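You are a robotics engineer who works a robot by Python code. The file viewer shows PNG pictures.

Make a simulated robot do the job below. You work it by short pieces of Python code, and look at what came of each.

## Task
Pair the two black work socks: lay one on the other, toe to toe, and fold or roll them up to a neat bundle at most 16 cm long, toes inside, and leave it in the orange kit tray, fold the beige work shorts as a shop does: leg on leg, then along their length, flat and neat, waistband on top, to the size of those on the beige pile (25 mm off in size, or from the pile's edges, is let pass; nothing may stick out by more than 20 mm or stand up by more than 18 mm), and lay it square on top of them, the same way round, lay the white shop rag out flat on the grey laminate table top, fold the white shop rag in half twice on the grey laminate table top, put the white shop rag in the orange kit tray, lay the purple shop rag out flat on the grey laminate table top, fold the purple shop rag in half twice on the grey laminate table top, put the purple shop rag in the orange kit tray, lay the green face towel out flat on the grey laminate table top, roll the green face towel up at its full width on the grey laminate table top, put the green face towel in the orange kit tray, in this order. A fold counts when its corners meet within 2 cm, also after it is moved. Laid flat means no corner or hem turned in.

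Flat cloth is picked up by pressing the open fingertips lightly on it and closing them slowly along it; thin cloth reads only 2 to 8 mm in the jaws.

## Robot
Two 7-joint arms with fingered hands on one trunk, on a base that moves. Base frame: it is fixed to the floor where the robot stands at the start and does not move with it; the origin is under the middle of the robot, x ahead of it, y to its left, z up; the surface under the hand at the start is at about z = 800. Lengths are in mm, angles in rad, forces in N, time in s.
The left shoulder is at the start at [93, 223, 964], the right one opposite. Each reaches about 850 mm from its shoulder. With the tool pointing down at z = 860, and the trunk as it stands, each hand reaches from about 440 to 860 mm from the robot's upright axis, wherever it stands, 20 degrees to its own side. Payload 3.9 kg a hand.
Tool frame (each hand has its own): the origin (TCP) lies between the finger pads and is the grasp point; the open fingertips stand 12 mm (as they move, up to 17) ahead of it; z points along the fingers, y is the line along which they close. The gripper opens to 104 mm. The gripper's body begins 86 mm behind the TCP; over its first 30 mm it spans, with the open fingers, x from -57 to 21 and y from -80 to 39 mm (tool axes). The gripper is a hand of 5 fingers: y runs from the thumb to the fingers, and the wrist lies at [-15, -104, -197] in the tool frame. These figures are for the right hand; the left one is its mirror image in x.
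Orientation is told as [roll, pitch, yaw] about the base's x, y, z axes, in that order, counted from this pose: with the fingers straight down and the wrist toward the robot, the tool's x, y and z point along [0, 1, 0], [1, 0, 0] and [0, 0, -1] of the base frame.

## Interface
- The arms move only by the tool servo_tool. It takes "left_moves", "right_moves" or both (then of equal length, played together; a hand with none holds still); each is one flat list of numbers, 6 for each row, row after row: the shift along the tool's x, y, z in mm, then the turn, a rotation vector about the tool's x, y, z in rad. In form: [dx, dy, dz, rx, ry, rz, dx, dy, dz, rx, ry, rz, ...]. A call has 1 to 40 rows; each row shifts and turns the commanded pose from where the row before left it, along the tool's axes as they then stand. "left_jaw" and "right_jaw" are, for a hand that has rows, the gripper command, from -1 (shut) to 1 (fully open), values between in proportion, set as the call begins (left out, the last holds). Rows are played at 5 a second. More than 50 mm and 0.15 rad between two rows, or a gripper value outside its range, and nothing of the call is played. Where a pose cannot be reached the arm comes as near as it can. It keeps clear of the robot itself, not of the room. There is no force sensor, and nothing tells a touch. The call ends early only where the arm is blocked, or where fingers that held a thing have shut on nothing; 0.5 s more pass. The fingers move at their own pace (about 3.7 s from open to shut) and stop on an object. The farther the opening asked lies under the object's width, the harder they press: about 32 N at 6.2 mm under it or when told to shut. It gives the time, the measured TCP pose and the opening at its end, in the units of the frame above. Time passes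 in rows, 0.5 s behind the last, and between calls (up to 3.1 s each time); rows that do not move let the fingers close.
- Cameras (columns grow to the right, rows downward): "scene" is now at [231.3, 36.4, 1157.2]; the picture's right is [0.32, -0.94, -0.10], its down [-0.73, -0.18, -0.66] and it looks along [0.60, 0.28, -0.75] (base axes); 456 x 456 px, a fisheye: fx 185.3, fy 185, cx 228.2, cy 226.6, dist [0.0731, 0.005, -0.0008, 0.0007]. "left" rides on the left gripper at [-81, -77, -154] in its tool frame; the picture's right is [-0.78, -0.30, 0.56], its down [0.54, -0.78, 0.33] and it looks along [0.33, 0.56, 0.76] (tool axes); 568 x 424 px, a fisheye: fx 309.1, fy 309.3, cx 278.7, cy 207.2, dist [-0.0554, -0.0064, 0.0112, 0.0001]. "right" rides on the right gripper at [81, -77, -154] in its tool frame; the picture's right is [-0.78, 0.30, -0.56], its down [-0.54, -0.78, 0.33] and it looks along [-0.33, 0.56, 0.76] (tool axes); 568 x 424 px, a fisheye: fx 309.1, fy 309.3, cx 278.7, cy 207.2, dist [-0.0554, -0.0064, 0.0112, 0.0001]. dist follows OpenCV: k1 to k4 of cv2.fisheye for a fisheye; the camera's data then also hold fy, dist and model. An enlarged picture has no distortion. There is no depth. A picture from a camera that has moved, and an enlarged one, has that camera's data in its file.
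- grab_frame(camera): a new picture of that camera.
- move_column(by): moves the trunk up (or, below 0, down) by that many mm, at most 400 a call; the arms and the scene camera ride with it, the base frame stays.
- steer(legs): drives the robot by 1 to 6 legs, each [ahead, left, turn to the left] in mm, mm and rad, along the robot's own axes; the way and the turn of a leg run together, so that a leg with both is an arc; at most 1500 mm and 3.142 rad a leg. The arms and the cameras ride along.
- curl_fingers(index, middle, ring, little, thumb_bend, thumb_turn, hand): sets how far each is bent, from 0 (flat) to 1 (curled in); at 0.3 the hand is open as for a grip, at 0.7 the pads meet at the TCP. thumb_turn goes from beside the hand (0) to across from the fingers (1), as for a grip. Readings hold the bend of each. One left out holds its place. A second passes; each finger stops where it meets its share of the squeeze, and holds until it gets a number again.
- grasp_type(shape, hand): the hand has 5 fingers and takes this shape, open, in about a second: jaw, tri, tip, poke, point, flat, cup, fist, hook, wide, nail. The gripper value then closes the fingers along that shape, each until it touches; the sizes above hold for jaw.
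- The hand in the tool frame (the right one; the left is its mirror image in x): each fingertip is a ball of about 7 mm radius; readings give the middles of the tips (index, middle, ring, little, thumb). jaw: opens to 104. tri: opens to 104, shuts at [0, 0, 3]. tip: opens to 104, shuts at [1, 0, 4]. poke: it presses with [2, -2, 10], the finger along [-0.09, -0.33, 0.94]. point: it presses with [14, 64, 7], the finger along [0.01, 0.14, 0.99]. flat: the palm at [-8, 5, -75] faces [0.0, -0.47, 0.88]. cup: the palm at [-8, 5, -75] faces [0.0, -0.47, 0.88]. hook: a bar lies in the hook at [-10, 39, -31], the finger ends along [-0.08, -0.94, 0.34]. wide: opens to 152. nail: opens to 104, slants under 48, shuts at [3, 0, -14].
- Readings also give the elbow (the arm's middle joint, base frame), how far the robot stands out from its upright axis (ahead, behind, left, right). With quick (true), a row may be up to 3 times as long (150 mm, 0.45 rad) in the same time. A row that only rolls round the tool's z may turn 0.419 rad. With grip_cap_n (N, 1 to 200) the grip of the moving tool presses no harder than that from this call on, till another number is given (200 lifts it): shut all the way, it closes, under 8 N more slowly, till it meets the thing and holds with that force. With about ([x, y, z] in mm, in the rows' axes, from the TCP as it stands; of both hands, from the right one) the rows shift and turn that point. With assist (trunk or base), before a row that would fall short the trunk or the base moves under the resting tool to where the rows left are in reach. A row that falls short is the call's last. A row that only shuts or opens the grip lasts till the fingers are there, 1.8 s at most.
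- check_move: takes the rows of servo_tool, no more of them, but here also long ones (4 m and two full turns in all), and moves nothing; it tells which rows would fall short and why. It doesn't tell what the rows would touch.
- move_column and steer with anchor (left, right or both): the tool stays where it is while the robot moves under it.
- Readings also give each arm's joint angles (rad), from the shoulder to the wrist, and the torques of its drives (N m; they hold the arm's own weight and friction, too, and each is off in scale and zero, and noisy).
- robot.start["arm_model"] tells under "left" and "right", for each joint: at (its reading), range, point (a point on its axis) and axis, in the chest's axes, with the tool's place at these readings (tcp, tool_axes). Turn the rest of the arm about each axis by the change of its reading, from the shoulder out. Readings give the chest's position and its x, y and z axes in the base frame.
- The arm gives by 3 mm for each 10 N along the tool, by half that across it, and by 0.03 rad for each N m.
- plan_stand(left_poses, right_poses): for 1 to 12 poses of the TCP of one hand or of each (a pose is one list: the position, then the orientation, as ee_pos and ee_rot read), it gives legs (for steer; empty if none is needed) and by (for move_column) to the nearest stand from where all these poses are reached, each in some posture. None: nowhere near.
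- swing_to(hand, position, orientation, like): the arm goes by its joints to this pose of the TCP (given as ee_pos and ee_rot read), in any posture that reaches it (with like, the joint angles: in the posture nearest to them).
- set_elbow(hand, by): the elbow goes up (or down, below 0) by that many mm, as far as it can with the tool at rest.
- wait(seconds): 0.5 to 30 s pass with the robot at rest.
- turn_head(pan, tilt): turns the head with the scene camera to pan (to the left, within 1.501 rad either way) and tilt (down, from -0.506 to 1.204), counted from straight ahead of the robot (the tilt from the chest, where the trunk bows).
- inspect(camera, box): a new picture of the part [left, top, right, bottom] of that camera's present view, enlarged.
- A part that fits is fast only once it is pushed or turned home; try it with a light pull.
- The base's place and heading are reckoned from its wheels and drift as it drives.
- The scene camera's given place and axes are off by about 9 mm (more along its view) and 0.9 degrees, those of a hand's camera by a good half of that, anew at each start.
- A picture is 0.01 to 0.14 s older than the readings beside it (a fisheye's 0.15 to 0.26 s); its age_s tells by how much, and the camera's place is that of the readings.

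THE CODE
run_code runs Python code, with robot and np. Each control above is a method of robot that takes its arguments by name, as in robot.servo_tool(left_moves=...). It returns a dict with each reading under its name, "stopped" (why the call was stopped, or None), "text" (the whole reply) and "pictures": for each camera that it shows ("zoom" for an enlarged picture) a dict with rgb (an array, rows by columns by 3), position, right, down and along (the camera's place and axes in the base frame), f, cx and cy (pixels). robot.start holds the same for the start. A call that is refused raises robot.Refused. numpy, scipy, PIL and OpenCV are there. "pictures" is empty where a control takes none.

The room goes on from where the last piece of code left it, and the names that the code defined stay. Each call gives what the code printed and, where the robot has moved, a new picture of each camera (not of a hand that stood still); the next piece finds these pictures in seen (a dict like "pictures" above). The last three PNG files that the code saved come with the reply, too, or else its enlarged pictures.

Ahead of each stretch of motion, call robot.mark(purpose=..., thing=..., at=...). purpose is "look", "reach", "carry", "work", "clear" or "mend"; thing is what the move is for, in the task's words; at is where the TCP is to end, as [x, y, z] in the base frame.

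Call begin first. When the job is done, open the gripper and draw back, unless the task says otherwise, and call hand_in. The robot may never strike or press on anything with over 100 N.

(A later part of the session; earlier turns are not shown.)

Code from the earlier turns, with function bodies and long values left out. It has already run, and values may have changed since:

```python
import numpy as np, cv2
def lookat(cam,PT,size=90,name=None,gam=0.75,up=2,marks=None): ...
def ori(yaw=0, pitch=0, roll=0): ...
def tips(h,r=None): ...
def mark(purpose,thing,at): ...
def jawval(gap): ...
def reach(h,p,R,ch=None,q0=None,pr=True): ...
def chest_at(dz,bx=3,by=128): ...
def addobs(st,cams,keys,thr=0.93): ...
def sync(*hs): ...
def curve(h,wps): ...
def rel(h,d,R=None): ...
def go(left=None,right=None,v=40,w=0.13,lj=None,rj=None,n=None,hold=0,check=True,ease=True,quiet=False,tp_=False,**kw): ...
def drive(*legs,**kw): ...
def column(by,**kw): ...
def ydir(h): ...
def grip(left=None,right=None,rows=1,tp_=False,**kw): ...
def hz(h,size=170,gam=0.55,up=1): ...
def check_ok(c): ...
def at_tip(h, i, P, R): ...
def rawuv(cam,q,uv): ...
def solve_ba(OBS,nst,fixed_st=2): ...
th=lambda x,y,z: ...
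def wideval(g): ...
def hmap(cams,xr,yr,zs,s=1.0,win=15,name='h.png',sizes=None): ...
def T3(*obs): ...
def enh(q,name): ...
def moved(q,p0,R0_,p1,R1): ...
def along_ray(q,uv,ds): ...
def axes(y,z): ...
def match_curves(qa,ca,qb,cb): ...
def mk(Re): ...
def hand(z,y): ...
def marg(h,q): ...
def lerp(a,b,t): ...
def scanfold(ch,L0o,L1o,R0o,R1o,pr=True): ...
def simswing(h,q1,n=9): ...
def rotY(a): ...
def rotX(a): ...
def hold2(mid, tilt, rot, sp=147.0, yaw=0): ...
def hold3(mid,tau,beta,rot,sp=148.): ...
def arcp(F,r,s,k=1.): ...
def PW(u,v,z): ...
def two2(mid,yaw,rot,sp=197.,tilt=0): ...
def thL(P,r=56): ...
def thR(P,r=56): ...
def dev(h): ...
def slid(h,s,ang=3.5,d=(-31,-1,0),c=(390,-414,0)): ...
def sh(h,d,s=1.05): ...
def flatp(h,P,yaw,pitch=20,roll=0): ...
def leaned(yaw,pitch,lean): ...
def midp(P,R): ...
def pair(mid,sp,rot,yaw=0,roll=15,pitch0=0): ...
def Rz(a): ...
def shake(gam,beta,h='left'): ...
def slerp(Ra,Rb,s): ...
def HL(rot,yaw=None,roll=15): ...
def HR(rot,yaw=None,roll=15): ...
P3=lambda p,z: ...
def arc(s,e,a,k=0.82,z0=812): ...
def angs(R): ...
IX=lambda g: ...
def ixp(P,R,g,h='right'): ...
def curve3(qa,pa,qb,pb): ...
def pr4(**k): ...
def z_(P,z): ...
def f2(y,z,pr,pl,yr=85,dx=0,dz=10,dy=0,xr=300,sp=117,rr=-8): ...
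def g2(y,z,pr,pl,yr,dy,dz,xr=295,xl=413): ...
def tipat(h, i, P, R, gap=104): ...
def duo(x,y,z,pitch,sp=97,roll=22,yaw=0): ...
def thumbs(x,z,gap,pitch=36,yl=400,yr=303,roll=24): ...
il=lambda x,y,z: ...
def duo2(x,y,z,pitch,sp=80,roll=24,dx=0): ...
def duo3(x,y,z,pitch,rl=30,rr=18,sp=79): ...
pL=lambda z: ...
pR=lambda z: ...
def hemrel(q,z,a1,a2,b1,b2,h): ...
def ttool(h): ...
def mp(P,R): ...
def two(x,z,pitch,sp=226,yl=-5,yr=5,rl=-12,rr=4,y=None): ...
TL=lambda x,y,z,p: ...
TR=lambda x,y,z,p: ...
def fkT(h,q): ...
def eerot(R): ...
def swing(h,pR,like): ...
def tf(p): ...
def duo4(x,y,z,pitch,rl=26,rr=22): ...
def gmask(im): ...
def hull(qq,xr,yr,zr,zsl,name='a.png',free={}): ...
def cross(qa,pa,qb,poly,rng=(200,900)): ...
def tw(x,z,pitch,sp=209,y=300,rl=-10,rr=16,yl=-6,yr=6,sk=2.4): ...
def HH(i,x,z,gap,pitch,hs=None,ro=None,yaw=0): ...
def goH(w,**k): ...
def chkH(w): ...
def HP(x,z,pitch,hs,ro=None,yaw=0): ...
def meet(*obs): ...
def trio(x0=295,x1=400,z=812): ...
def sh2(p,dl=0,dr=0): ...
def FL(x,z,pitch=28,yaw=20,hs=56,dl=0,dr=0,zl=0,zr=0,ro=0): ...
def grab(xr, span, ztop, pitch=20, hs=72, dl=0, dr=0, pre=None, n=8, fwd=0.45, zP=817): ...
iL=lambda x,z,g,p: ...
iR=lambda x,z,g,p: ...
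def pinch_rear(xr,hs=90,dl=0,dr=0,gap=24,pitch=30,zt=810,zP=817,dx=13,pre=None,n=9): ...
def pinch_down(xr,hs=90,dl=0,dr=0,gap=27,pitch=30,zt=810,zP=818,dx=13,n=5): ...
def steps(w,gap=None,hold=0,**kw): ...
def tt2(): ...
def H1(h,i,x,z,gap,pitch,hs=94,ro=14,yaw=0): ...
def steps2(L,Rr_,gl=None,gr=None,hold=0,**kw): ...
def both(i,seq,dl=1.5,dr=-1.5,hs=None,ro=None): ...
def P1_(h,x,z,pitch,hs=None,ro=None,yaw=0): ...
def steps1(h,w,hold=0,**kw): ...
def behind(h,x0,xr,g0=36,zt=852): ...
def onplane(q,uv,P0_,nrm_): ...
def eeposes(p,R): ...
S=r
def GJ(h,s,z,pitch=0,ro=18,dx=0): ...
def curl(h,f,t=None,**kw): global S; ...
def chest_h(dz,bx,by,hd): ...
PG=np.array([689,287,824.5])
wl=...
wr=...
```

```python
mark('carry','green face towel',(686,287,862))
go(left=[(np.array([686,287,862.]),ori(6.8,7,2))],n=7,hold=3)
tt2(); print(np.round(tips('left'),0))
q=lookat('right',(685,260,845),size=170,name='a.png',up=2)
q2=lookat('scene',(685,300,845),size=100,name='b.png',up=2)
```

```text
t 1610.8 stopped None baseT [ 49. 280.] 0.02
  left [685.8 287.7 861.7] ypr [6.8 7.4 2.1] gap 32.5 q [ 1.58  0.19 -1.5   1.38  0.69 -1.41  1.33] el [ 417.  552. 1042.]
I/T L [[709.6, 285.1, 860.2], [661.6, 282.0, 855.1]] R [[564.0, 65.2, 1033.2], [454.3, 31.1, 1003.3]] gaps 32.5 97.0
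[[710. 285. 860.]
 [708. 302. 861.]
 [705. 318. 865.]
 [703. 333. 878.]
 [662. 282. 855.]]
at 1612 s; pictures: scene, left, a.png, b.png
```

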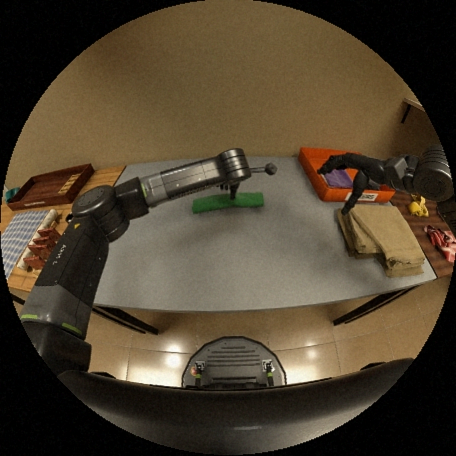

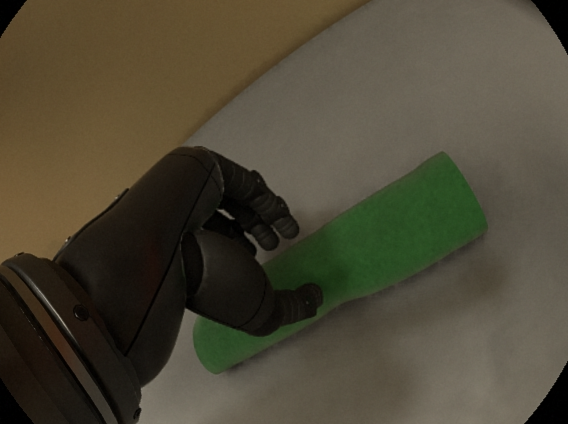

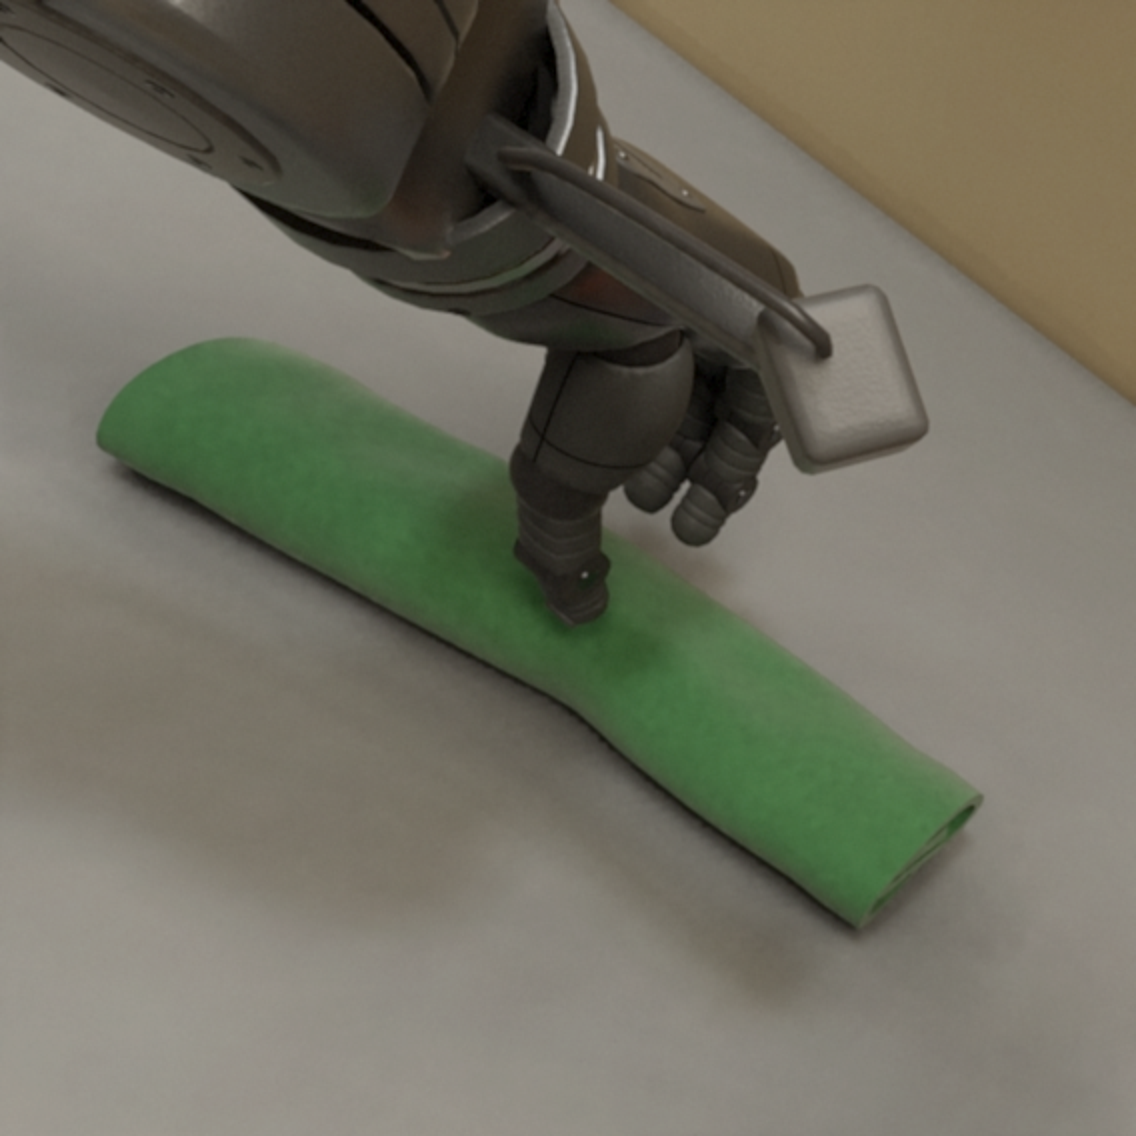

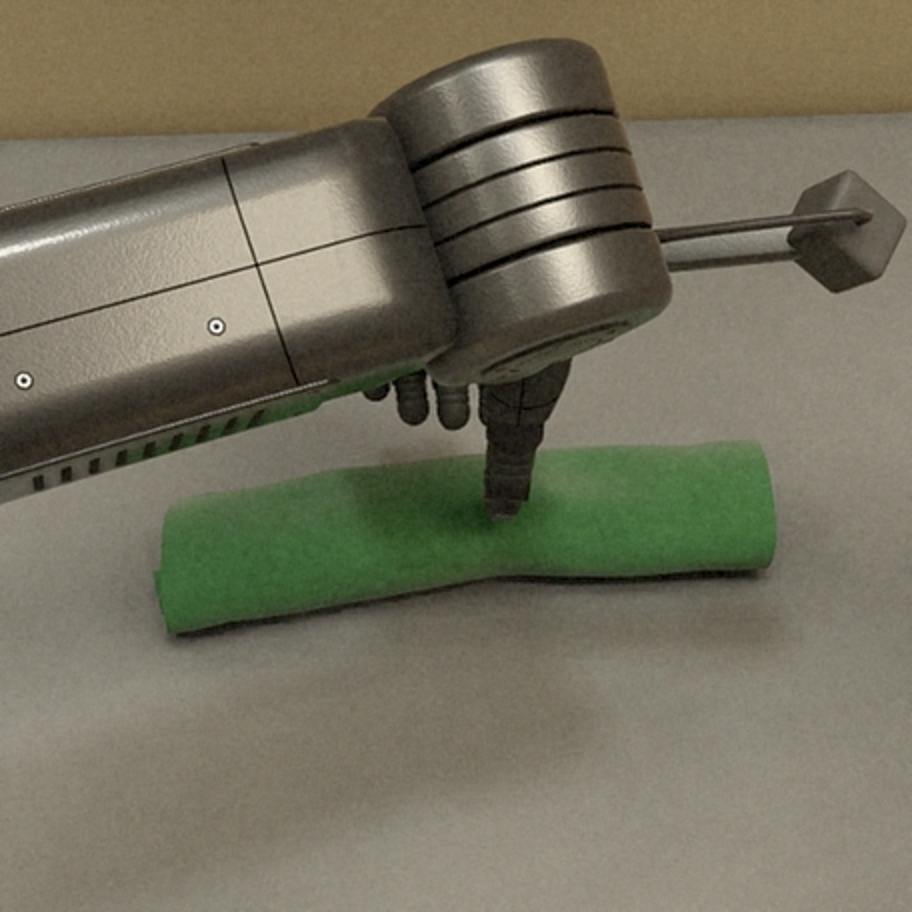

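```python
trio(600,780,820)
```

```text
at 1617 s; pictures: a.png, b.png, c.png
```

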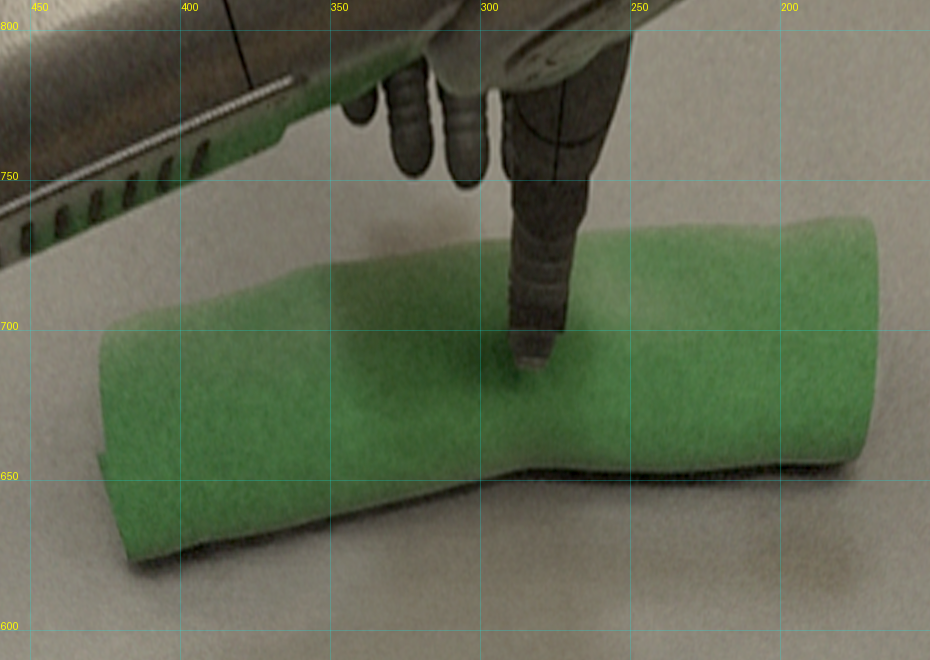

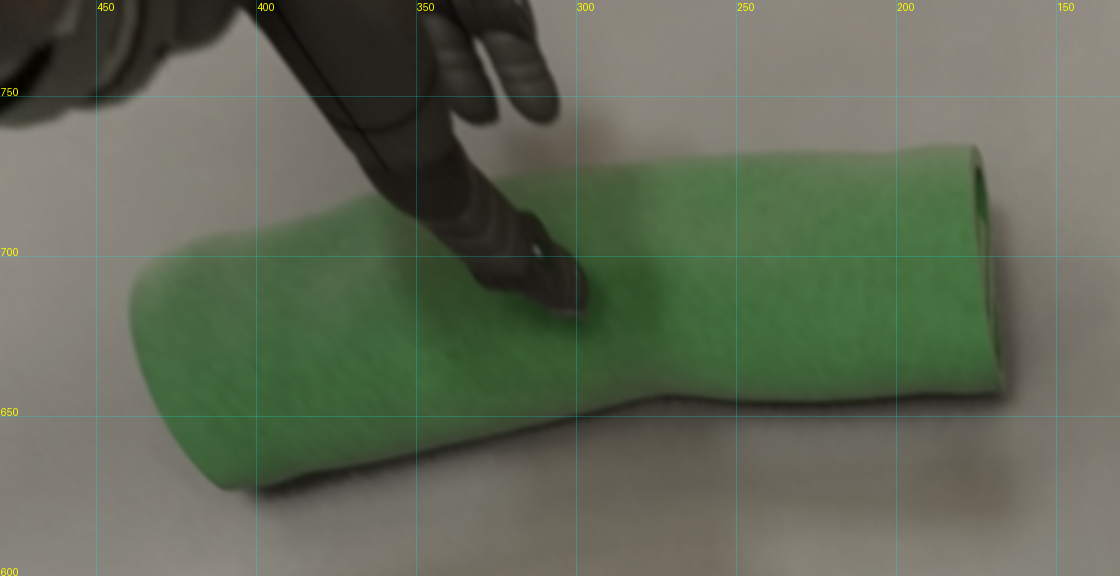

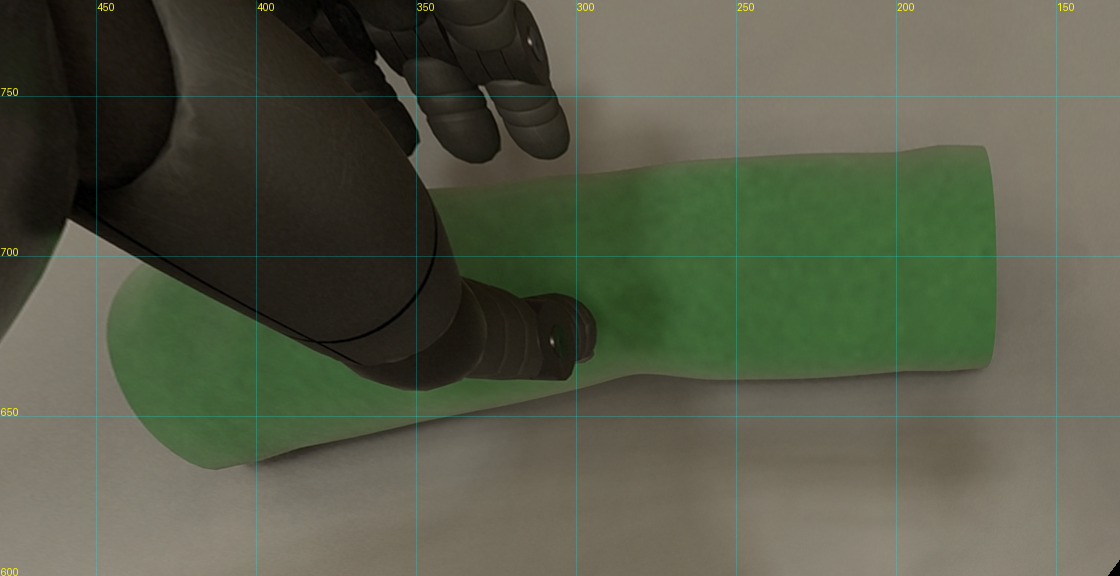

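```python
PG=np.array([692,285,818.]); RG=ori(6.8,4,-2)
mark('mend','green face towel',PG)
go(left=[(np.array([691,286,861.]),ori(6.8,5,0))],lj=jawval(96),n=8)
tt2()
go(left=[(PG,RG)],n=6)
tt2(); print(np.round(tips('left'),0))
go(left=[(PG,RG)],n=18,lj=-1,grip_cap_n=8)
tt2(); print(np.round(tips('left'),0))
q=lookat('right',(685,260,825),size=170,name='a.png',up=2)
q2=lookat('left',(700,280,820),size=220,name='b.png',up=2)
```

```text
t 1619.6 stopped None baseT [ 49. 280.] 0.02
  left [690.8 287.  860.9] ypr [7.1 5.1 0. ] gap 96.0 q [ 1.58  0.19 -1.48  1.34  0.73 -1.38  1.3 ] el [ 417.  552. 1040.]
I/T L [[746.0, 288.3, 861.5], [635.6, 280.1, 853.1]] R [[564.0, 65.2, 1033.2], [454.3, 31.1, 1003.3]] gaps 96.0 97.0
t 1621.4 stopped None baseT [ 49. 280.] 0.02
  left [691.4 285.6 817.5] ypr [ 6.7  4.1 -2. ] gap 96.0 q [ 1.51  0.2  -1.5   1.31  0.7  -1.29  1.33] el [ 412.  554. 1018.]
I/T L [[746.5, 286.3, 817.3], [636.0, 278.9, 810.7]] R [[564.0, 65.3, 1033.3], [454.3, 31.2, 1003.4]] gaps 96.0 97.0
[[747. 286. 817.]
 [745. 302. 817.]
 [743. 319. 820.]
 [739. 335. 837.]
 [636. 279. 811.]]
t 1629.0 stopped None baseT [ 49. 280.] 0.02
  left [691.2 285.4 818.8] ypr [ 6.7  4.  -2. ] gap 0.0 q [ 1.51  0.2  -1.5   1.31  0.7  -1.29  1.32] el [ 413.  554. 1019.]
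I/T L [[696.1, 278.7, 813.7], [670.5, 282.2, 813.3]] R [[563.9, 65.2, 1033.3], [454.2, 31.0, 1003.4]] gaps 0.0 97.0
[[696. 279. 814.]
 [694. 297. 813.]
 [689. 314. 816.]
 [688. 329. 829.]
 [670. 282. 813.]]
at 1630 s; pictures: scene, left, a.png, b.png
```

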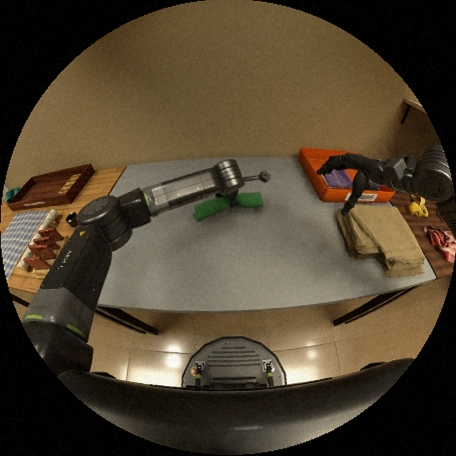

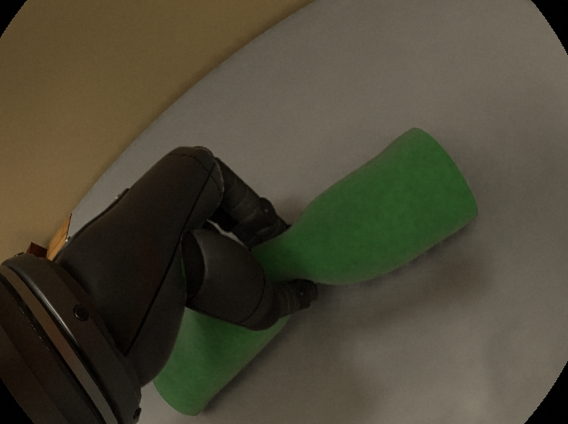

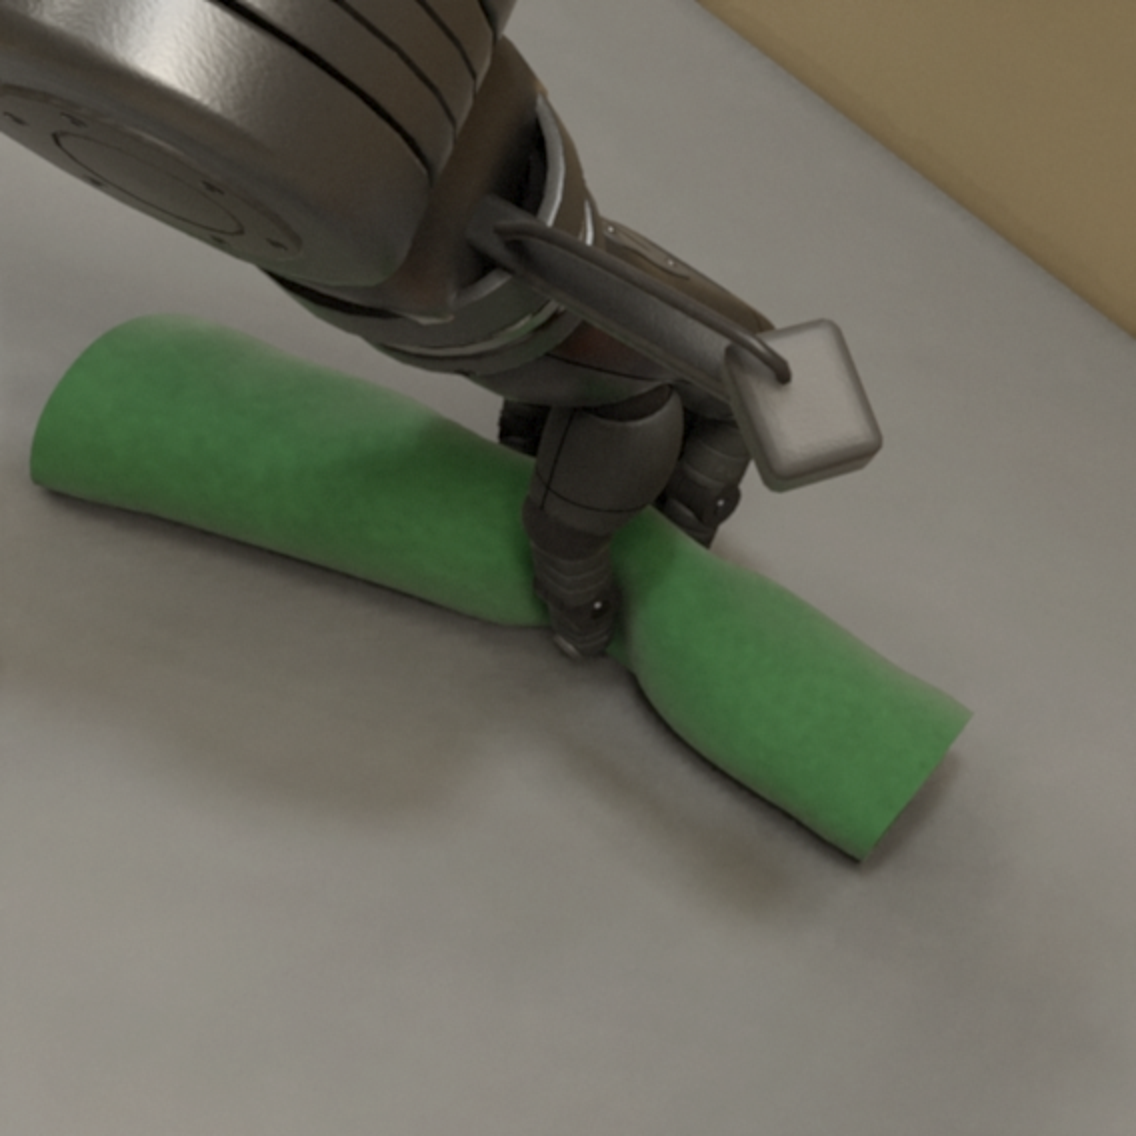

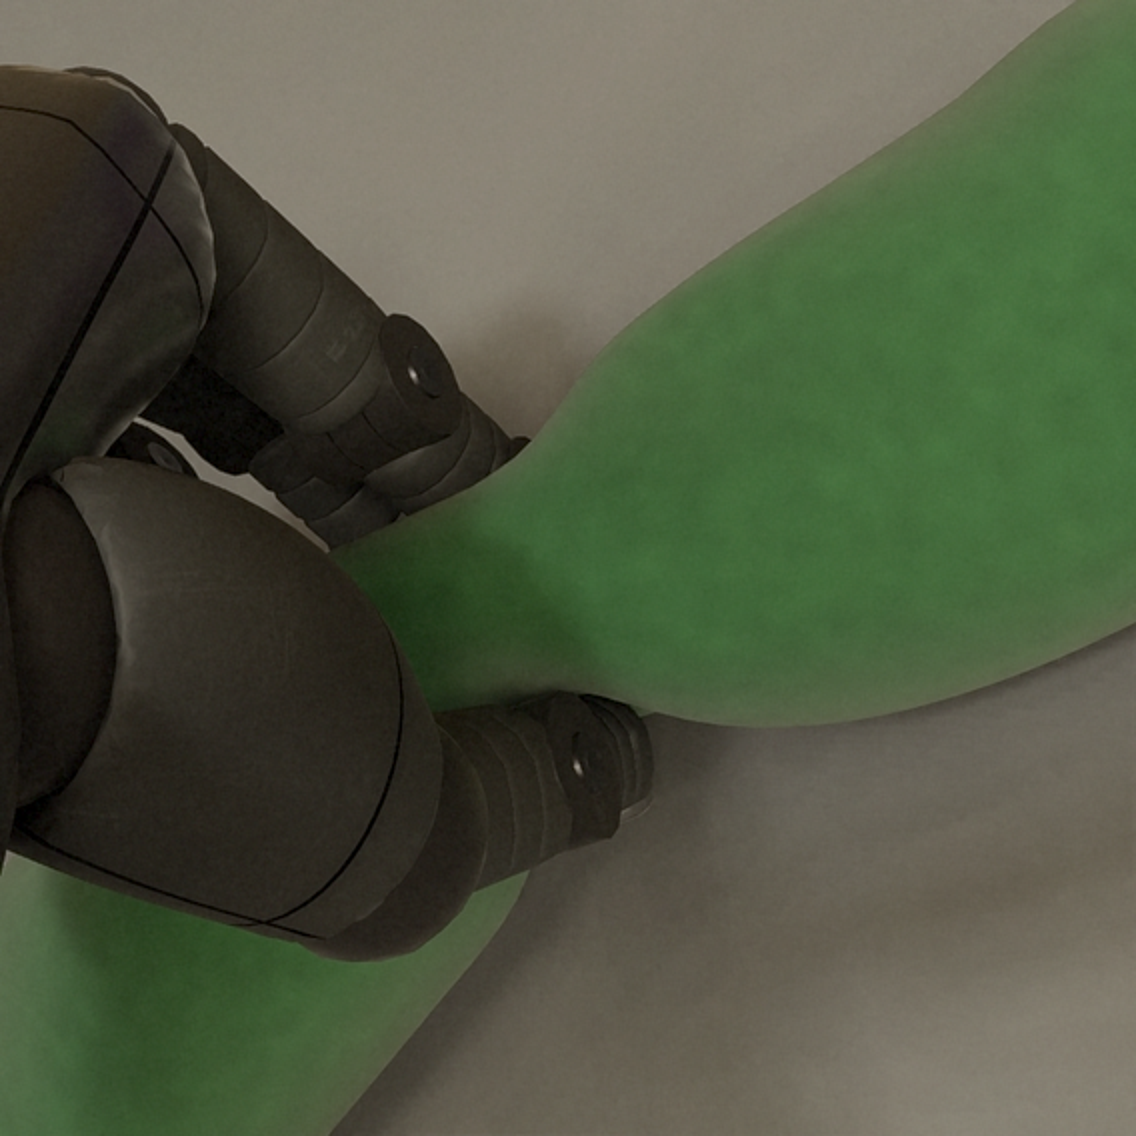

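```python
trio(580,780,822)
print({k:v for k,v in S.items() if k not in ('pictures','text')}.keys())
print([ (k,S[k]) for k in S if 'bend' in k or 'finger' in k or 'curl' in k])
```

```text
dict_keys(['stopped', 'time', 'left_ee_pos', 'left_ee_rot', 'left_finger_gap', 'left_shape', 'left_bend', 'left_fingertips', 'left_joint angles', 'left_joint torques', 'left_elbow', 'right_ee_pos', 'right_ee_rot', 'right_finger_gap', 'right_shape', 'right_bend', 'right_fingertips', 'right_joint angles', 'right_joint torques', 'right_elbow', "left joints allow a turn about the tool's z of", 'trunk travel left (down, up)', 'robot x, y, heading', 'stands out', 'chest position', 'chest axes', 'head pan, tilt'])
[('left_finger_gap', 0.0), ('left_bend', [0.68, 0.7, 0.71, 0.72, 0.66, 1.0]), ('left_fingertips', [[-7.0, 3.7, 5.6], [10.9, 4.1, 5.4], [28.4, 0.9, 1.5], [43.0, 2.5, -11.5], [-0.6, -21.3, 4.0]]), ('right_finger_gap', 97.0), ('right_bend', [0.3, 0.3, 0.3, 0.32, 0.35, 0.97]), ('right_fingertips', [[5.8, 59.8, 3.0], [-10.4, 59.2, 3.0], [-28.0, 60.3, -0.6], [-43.2, 56.3, -18.3], [0.7, -58.8, 1.0]])]
at 1636 s; pictures: a.png, b.png, c.png
```

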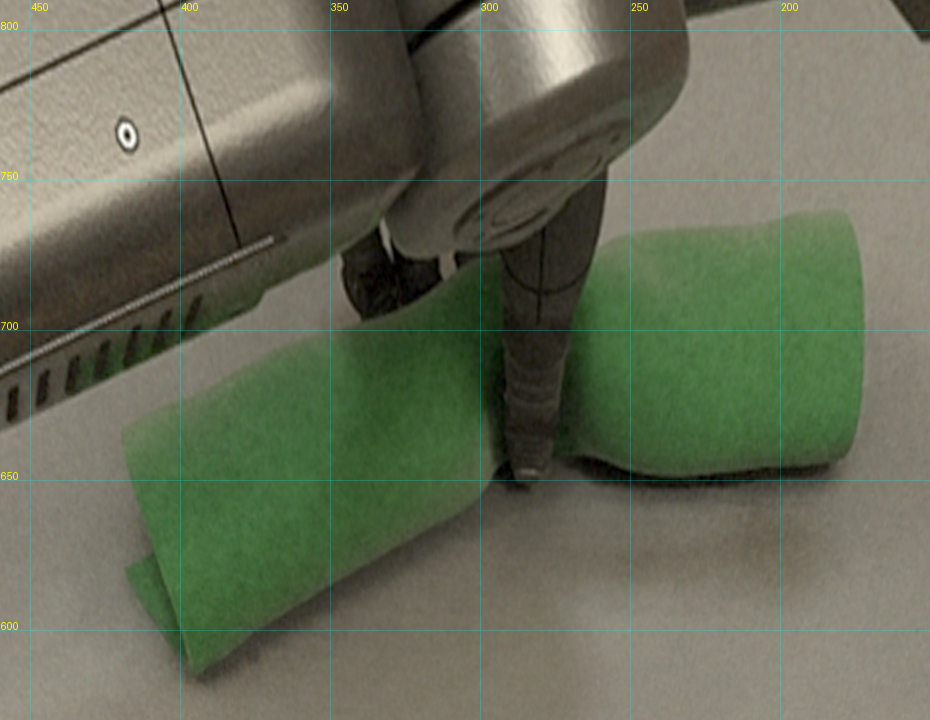

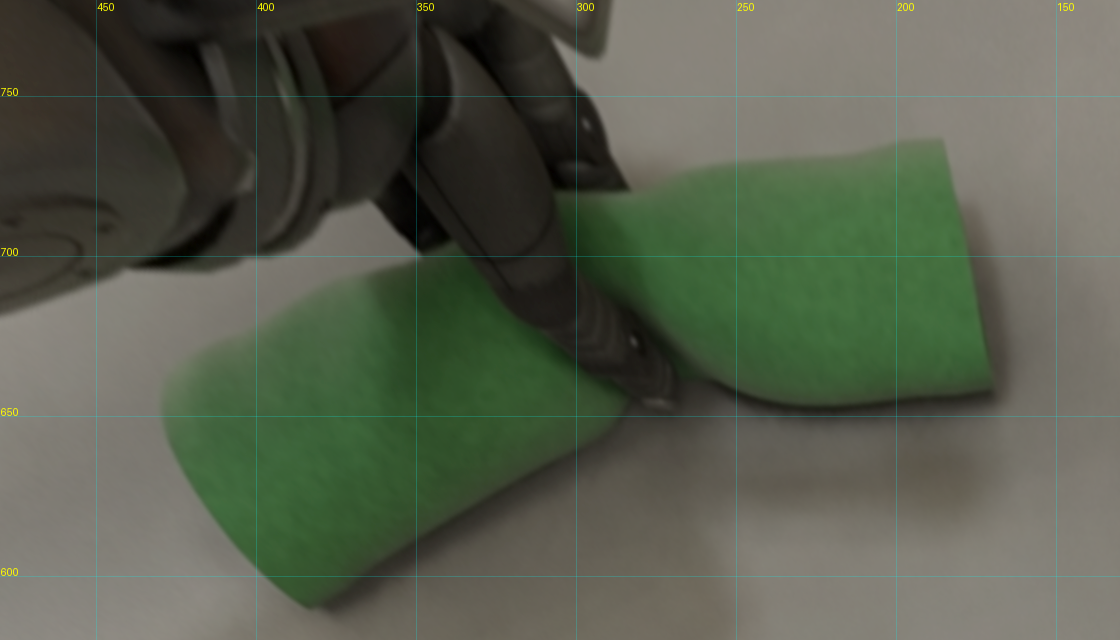

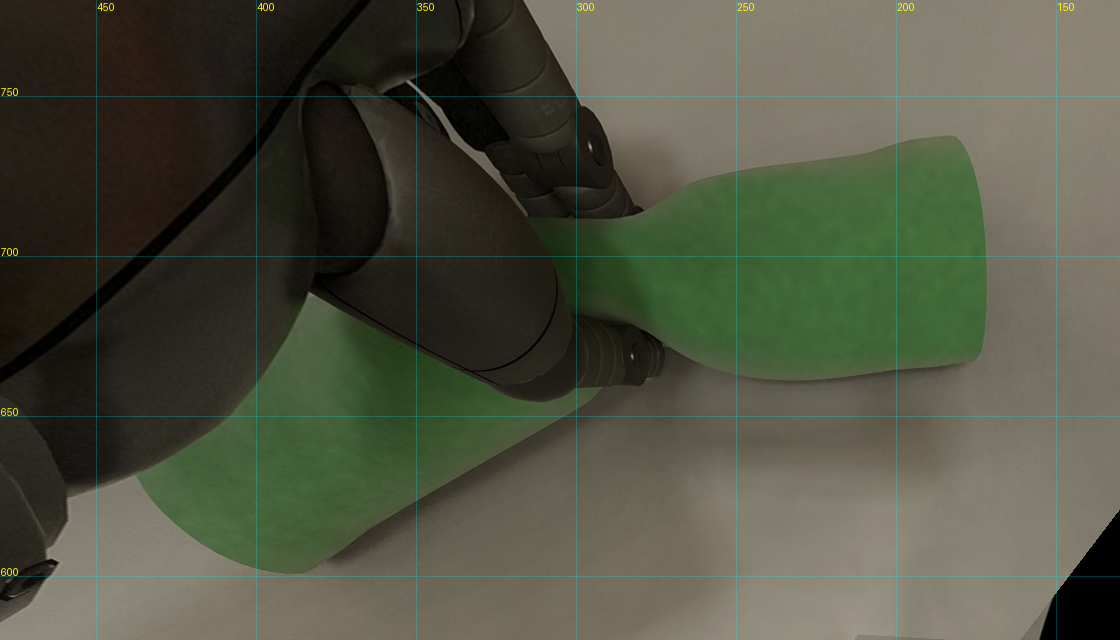

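```python
mark('carry','green face towel',(688,285,875))
S=robot.curl_fingers(index=0.70,middle=0.665,ring=0.59,little=0.52,thumb_bend=0.68,hand='left')
print(S['left_bend'],S['left_fingertips'])
go(left=[(np.array([688,285,875.]),ori(6.8,0,-2))],n=8,hold=3)
print(S['left_bend'],S['left_fingertips'])
q=lookat('right',(685,270,860),size=190,name='a.png',up=2)
q2=lookat('scene',(685,300,860),size=110,name='b.png',up=2)
```

```text
[0.62, 0.62, 0.66, 0.68, 0.68, 1.0] [[-6.7, 14.1, 5.5], [11.1, 15.0, 6.2], [27.2, 12.2, 2.3], [44.3, 11.1, -11.0], [0.3, -13.6, 3.8]]
t 1639.7 stopped None baseT [ 49. 280.] 0.02
  left [687.9 285.9 875.5] ypr [ 6.9 -0.  -1.7] gap 13.0 q [ 1.6   0.19 -1.44  1.29  0.85 -1.39  1.23] el [ 418.  551. 1051.]
[0.63, 0.64, 0.59, 0.52, 0.66, 1.0] [[-6.7, 11.7, 6.6], [10.6, 14.5, 4.8], [28.0, 21.6, -0.2], [43.2, 33.1, -11.7], [0.8, -14.5, 3.7]]
at 1641 s; pictures: scene, left, a.png, b.png
```

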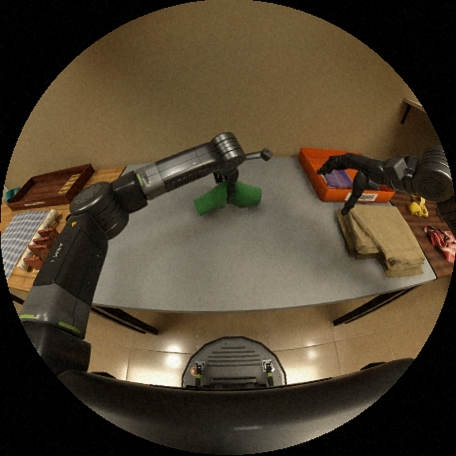

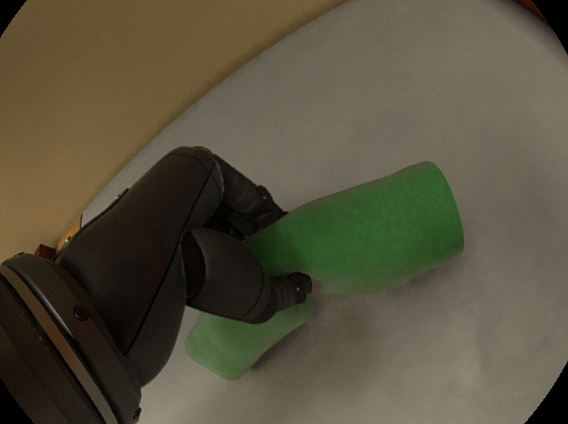

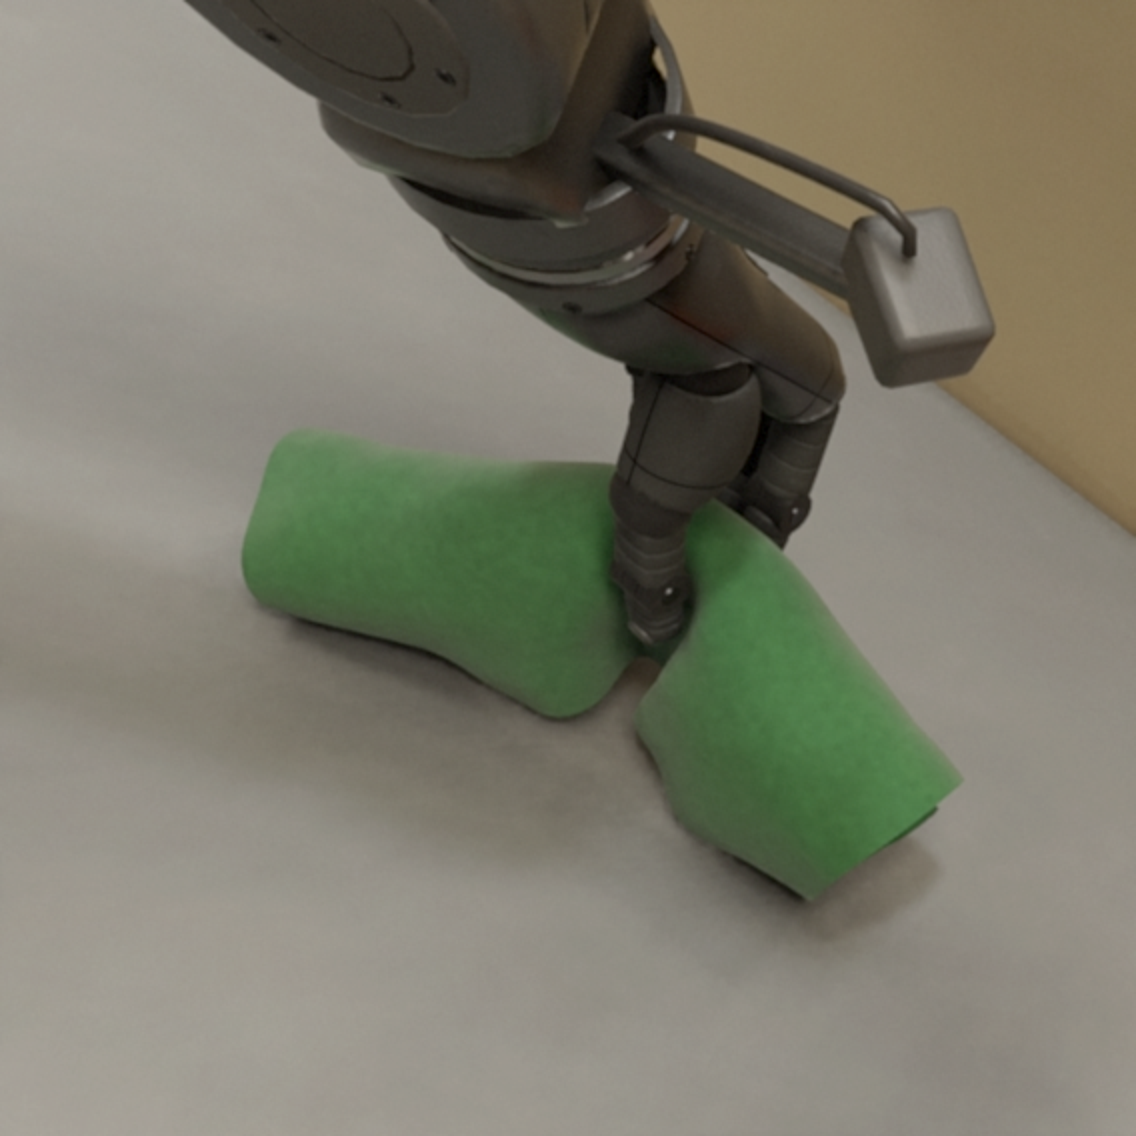

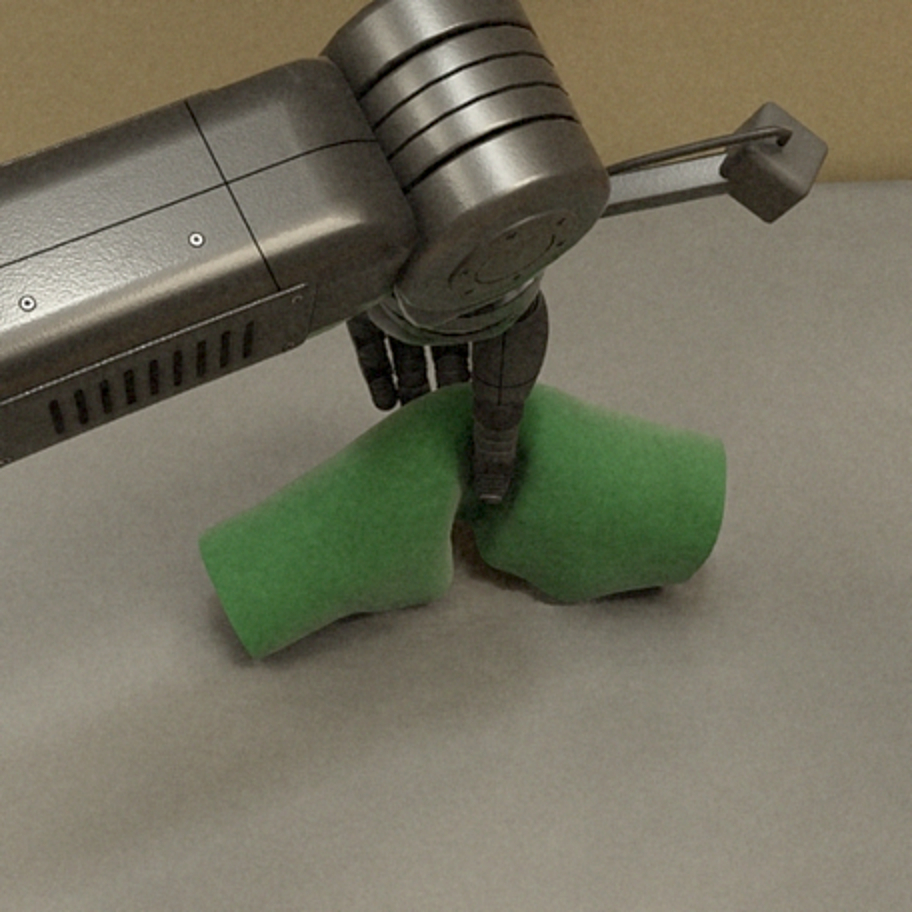

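```python
mark('mend','green face towel',(674,286,819))
go(left=[(np.array([682,286,848.]),ori(7,0,-2)),(np.array([674,286,819.]),ori(6,0,-2))],n=9,hold=2)
print(S['left_bend'],S['left_fingertips'])
trio(580,780,822)
```

```text
t 1643.3 stopped None baseT [ 49. 280.] 0.02
  left [674.1 286.9 821.1] ypr [ 6.4  0.1 -2.2] gap 12.9 q [ 1.5   0.22 -1.47  1.35  0.76 -1.34  1.3 ] el [ 411.  560. 1019.]
[0.63, 0.64, 0.59, 0.52, 0.66, 1.0] [[-6.7, 11.7, 6.6], [10.6, 14.5, 4.8], [28.0, 21.6, -0.2], [43.2, 33.1, -11.7], [0.8, -14.5, 3.7]]
at 1647 s; pictures: scene, left, a.png, b.png, c.png
```

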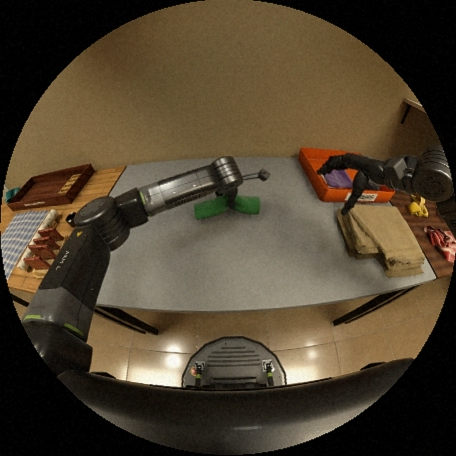

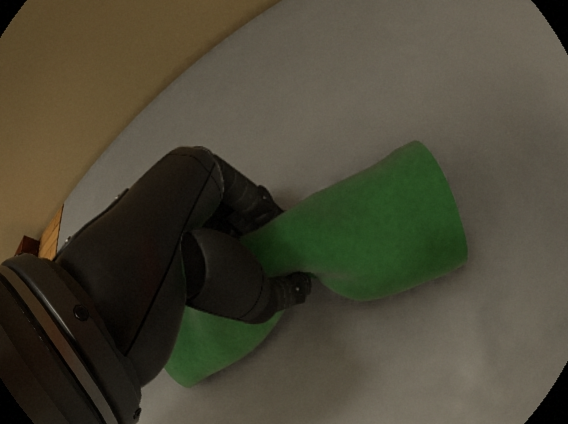

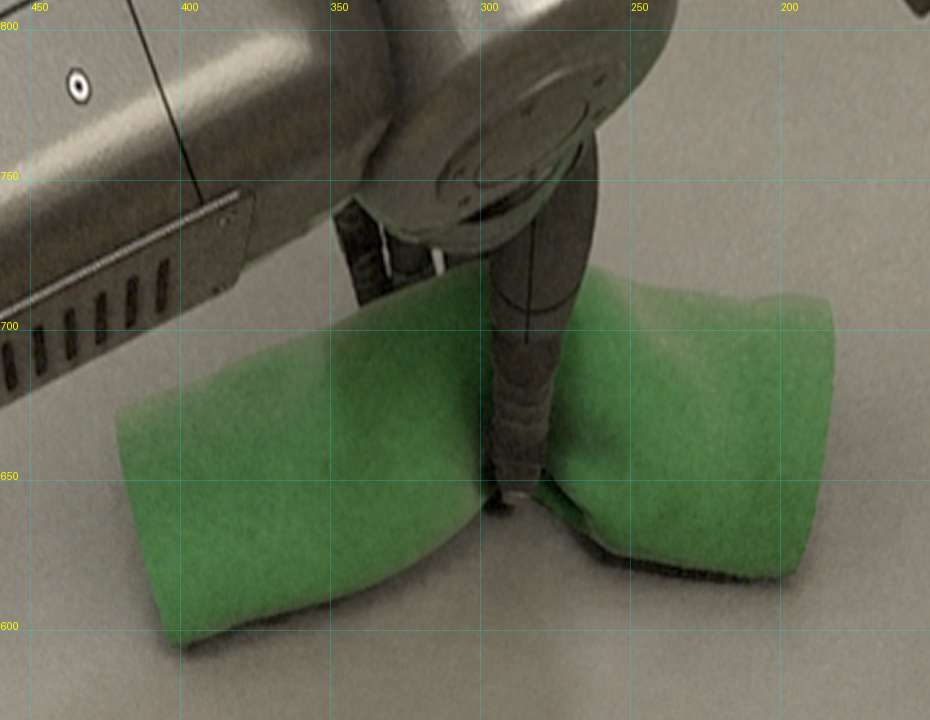

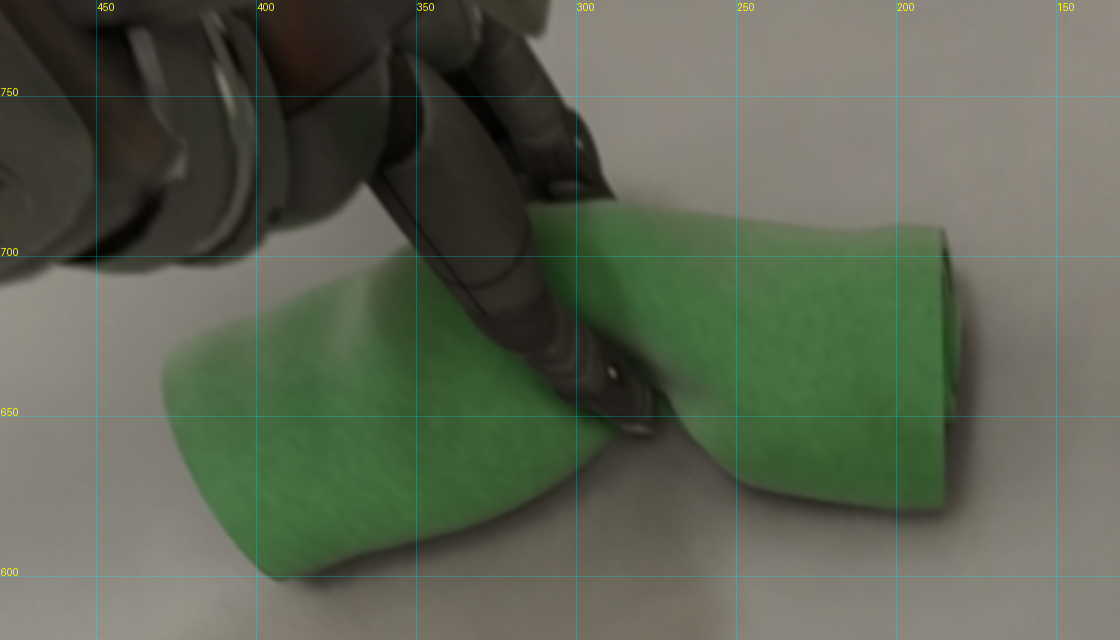

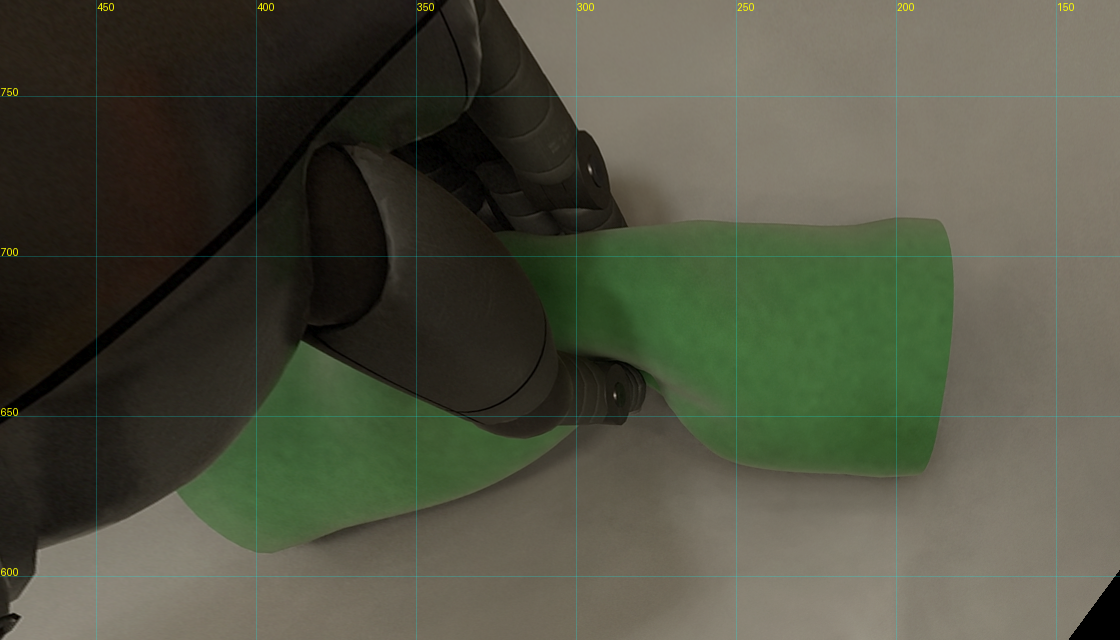

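```python
q=lookat('right',(668,230,818),size=90,name='a.png',up=2)
q2=lookat('scene',(650,270,815),size=50,name='b.png',up=2)
q3=lookat('left',(660,250,815),size=200,name='c.png',up=2)
```

```text
at 1651 s; pictures: a.png, b.png, c.png
```

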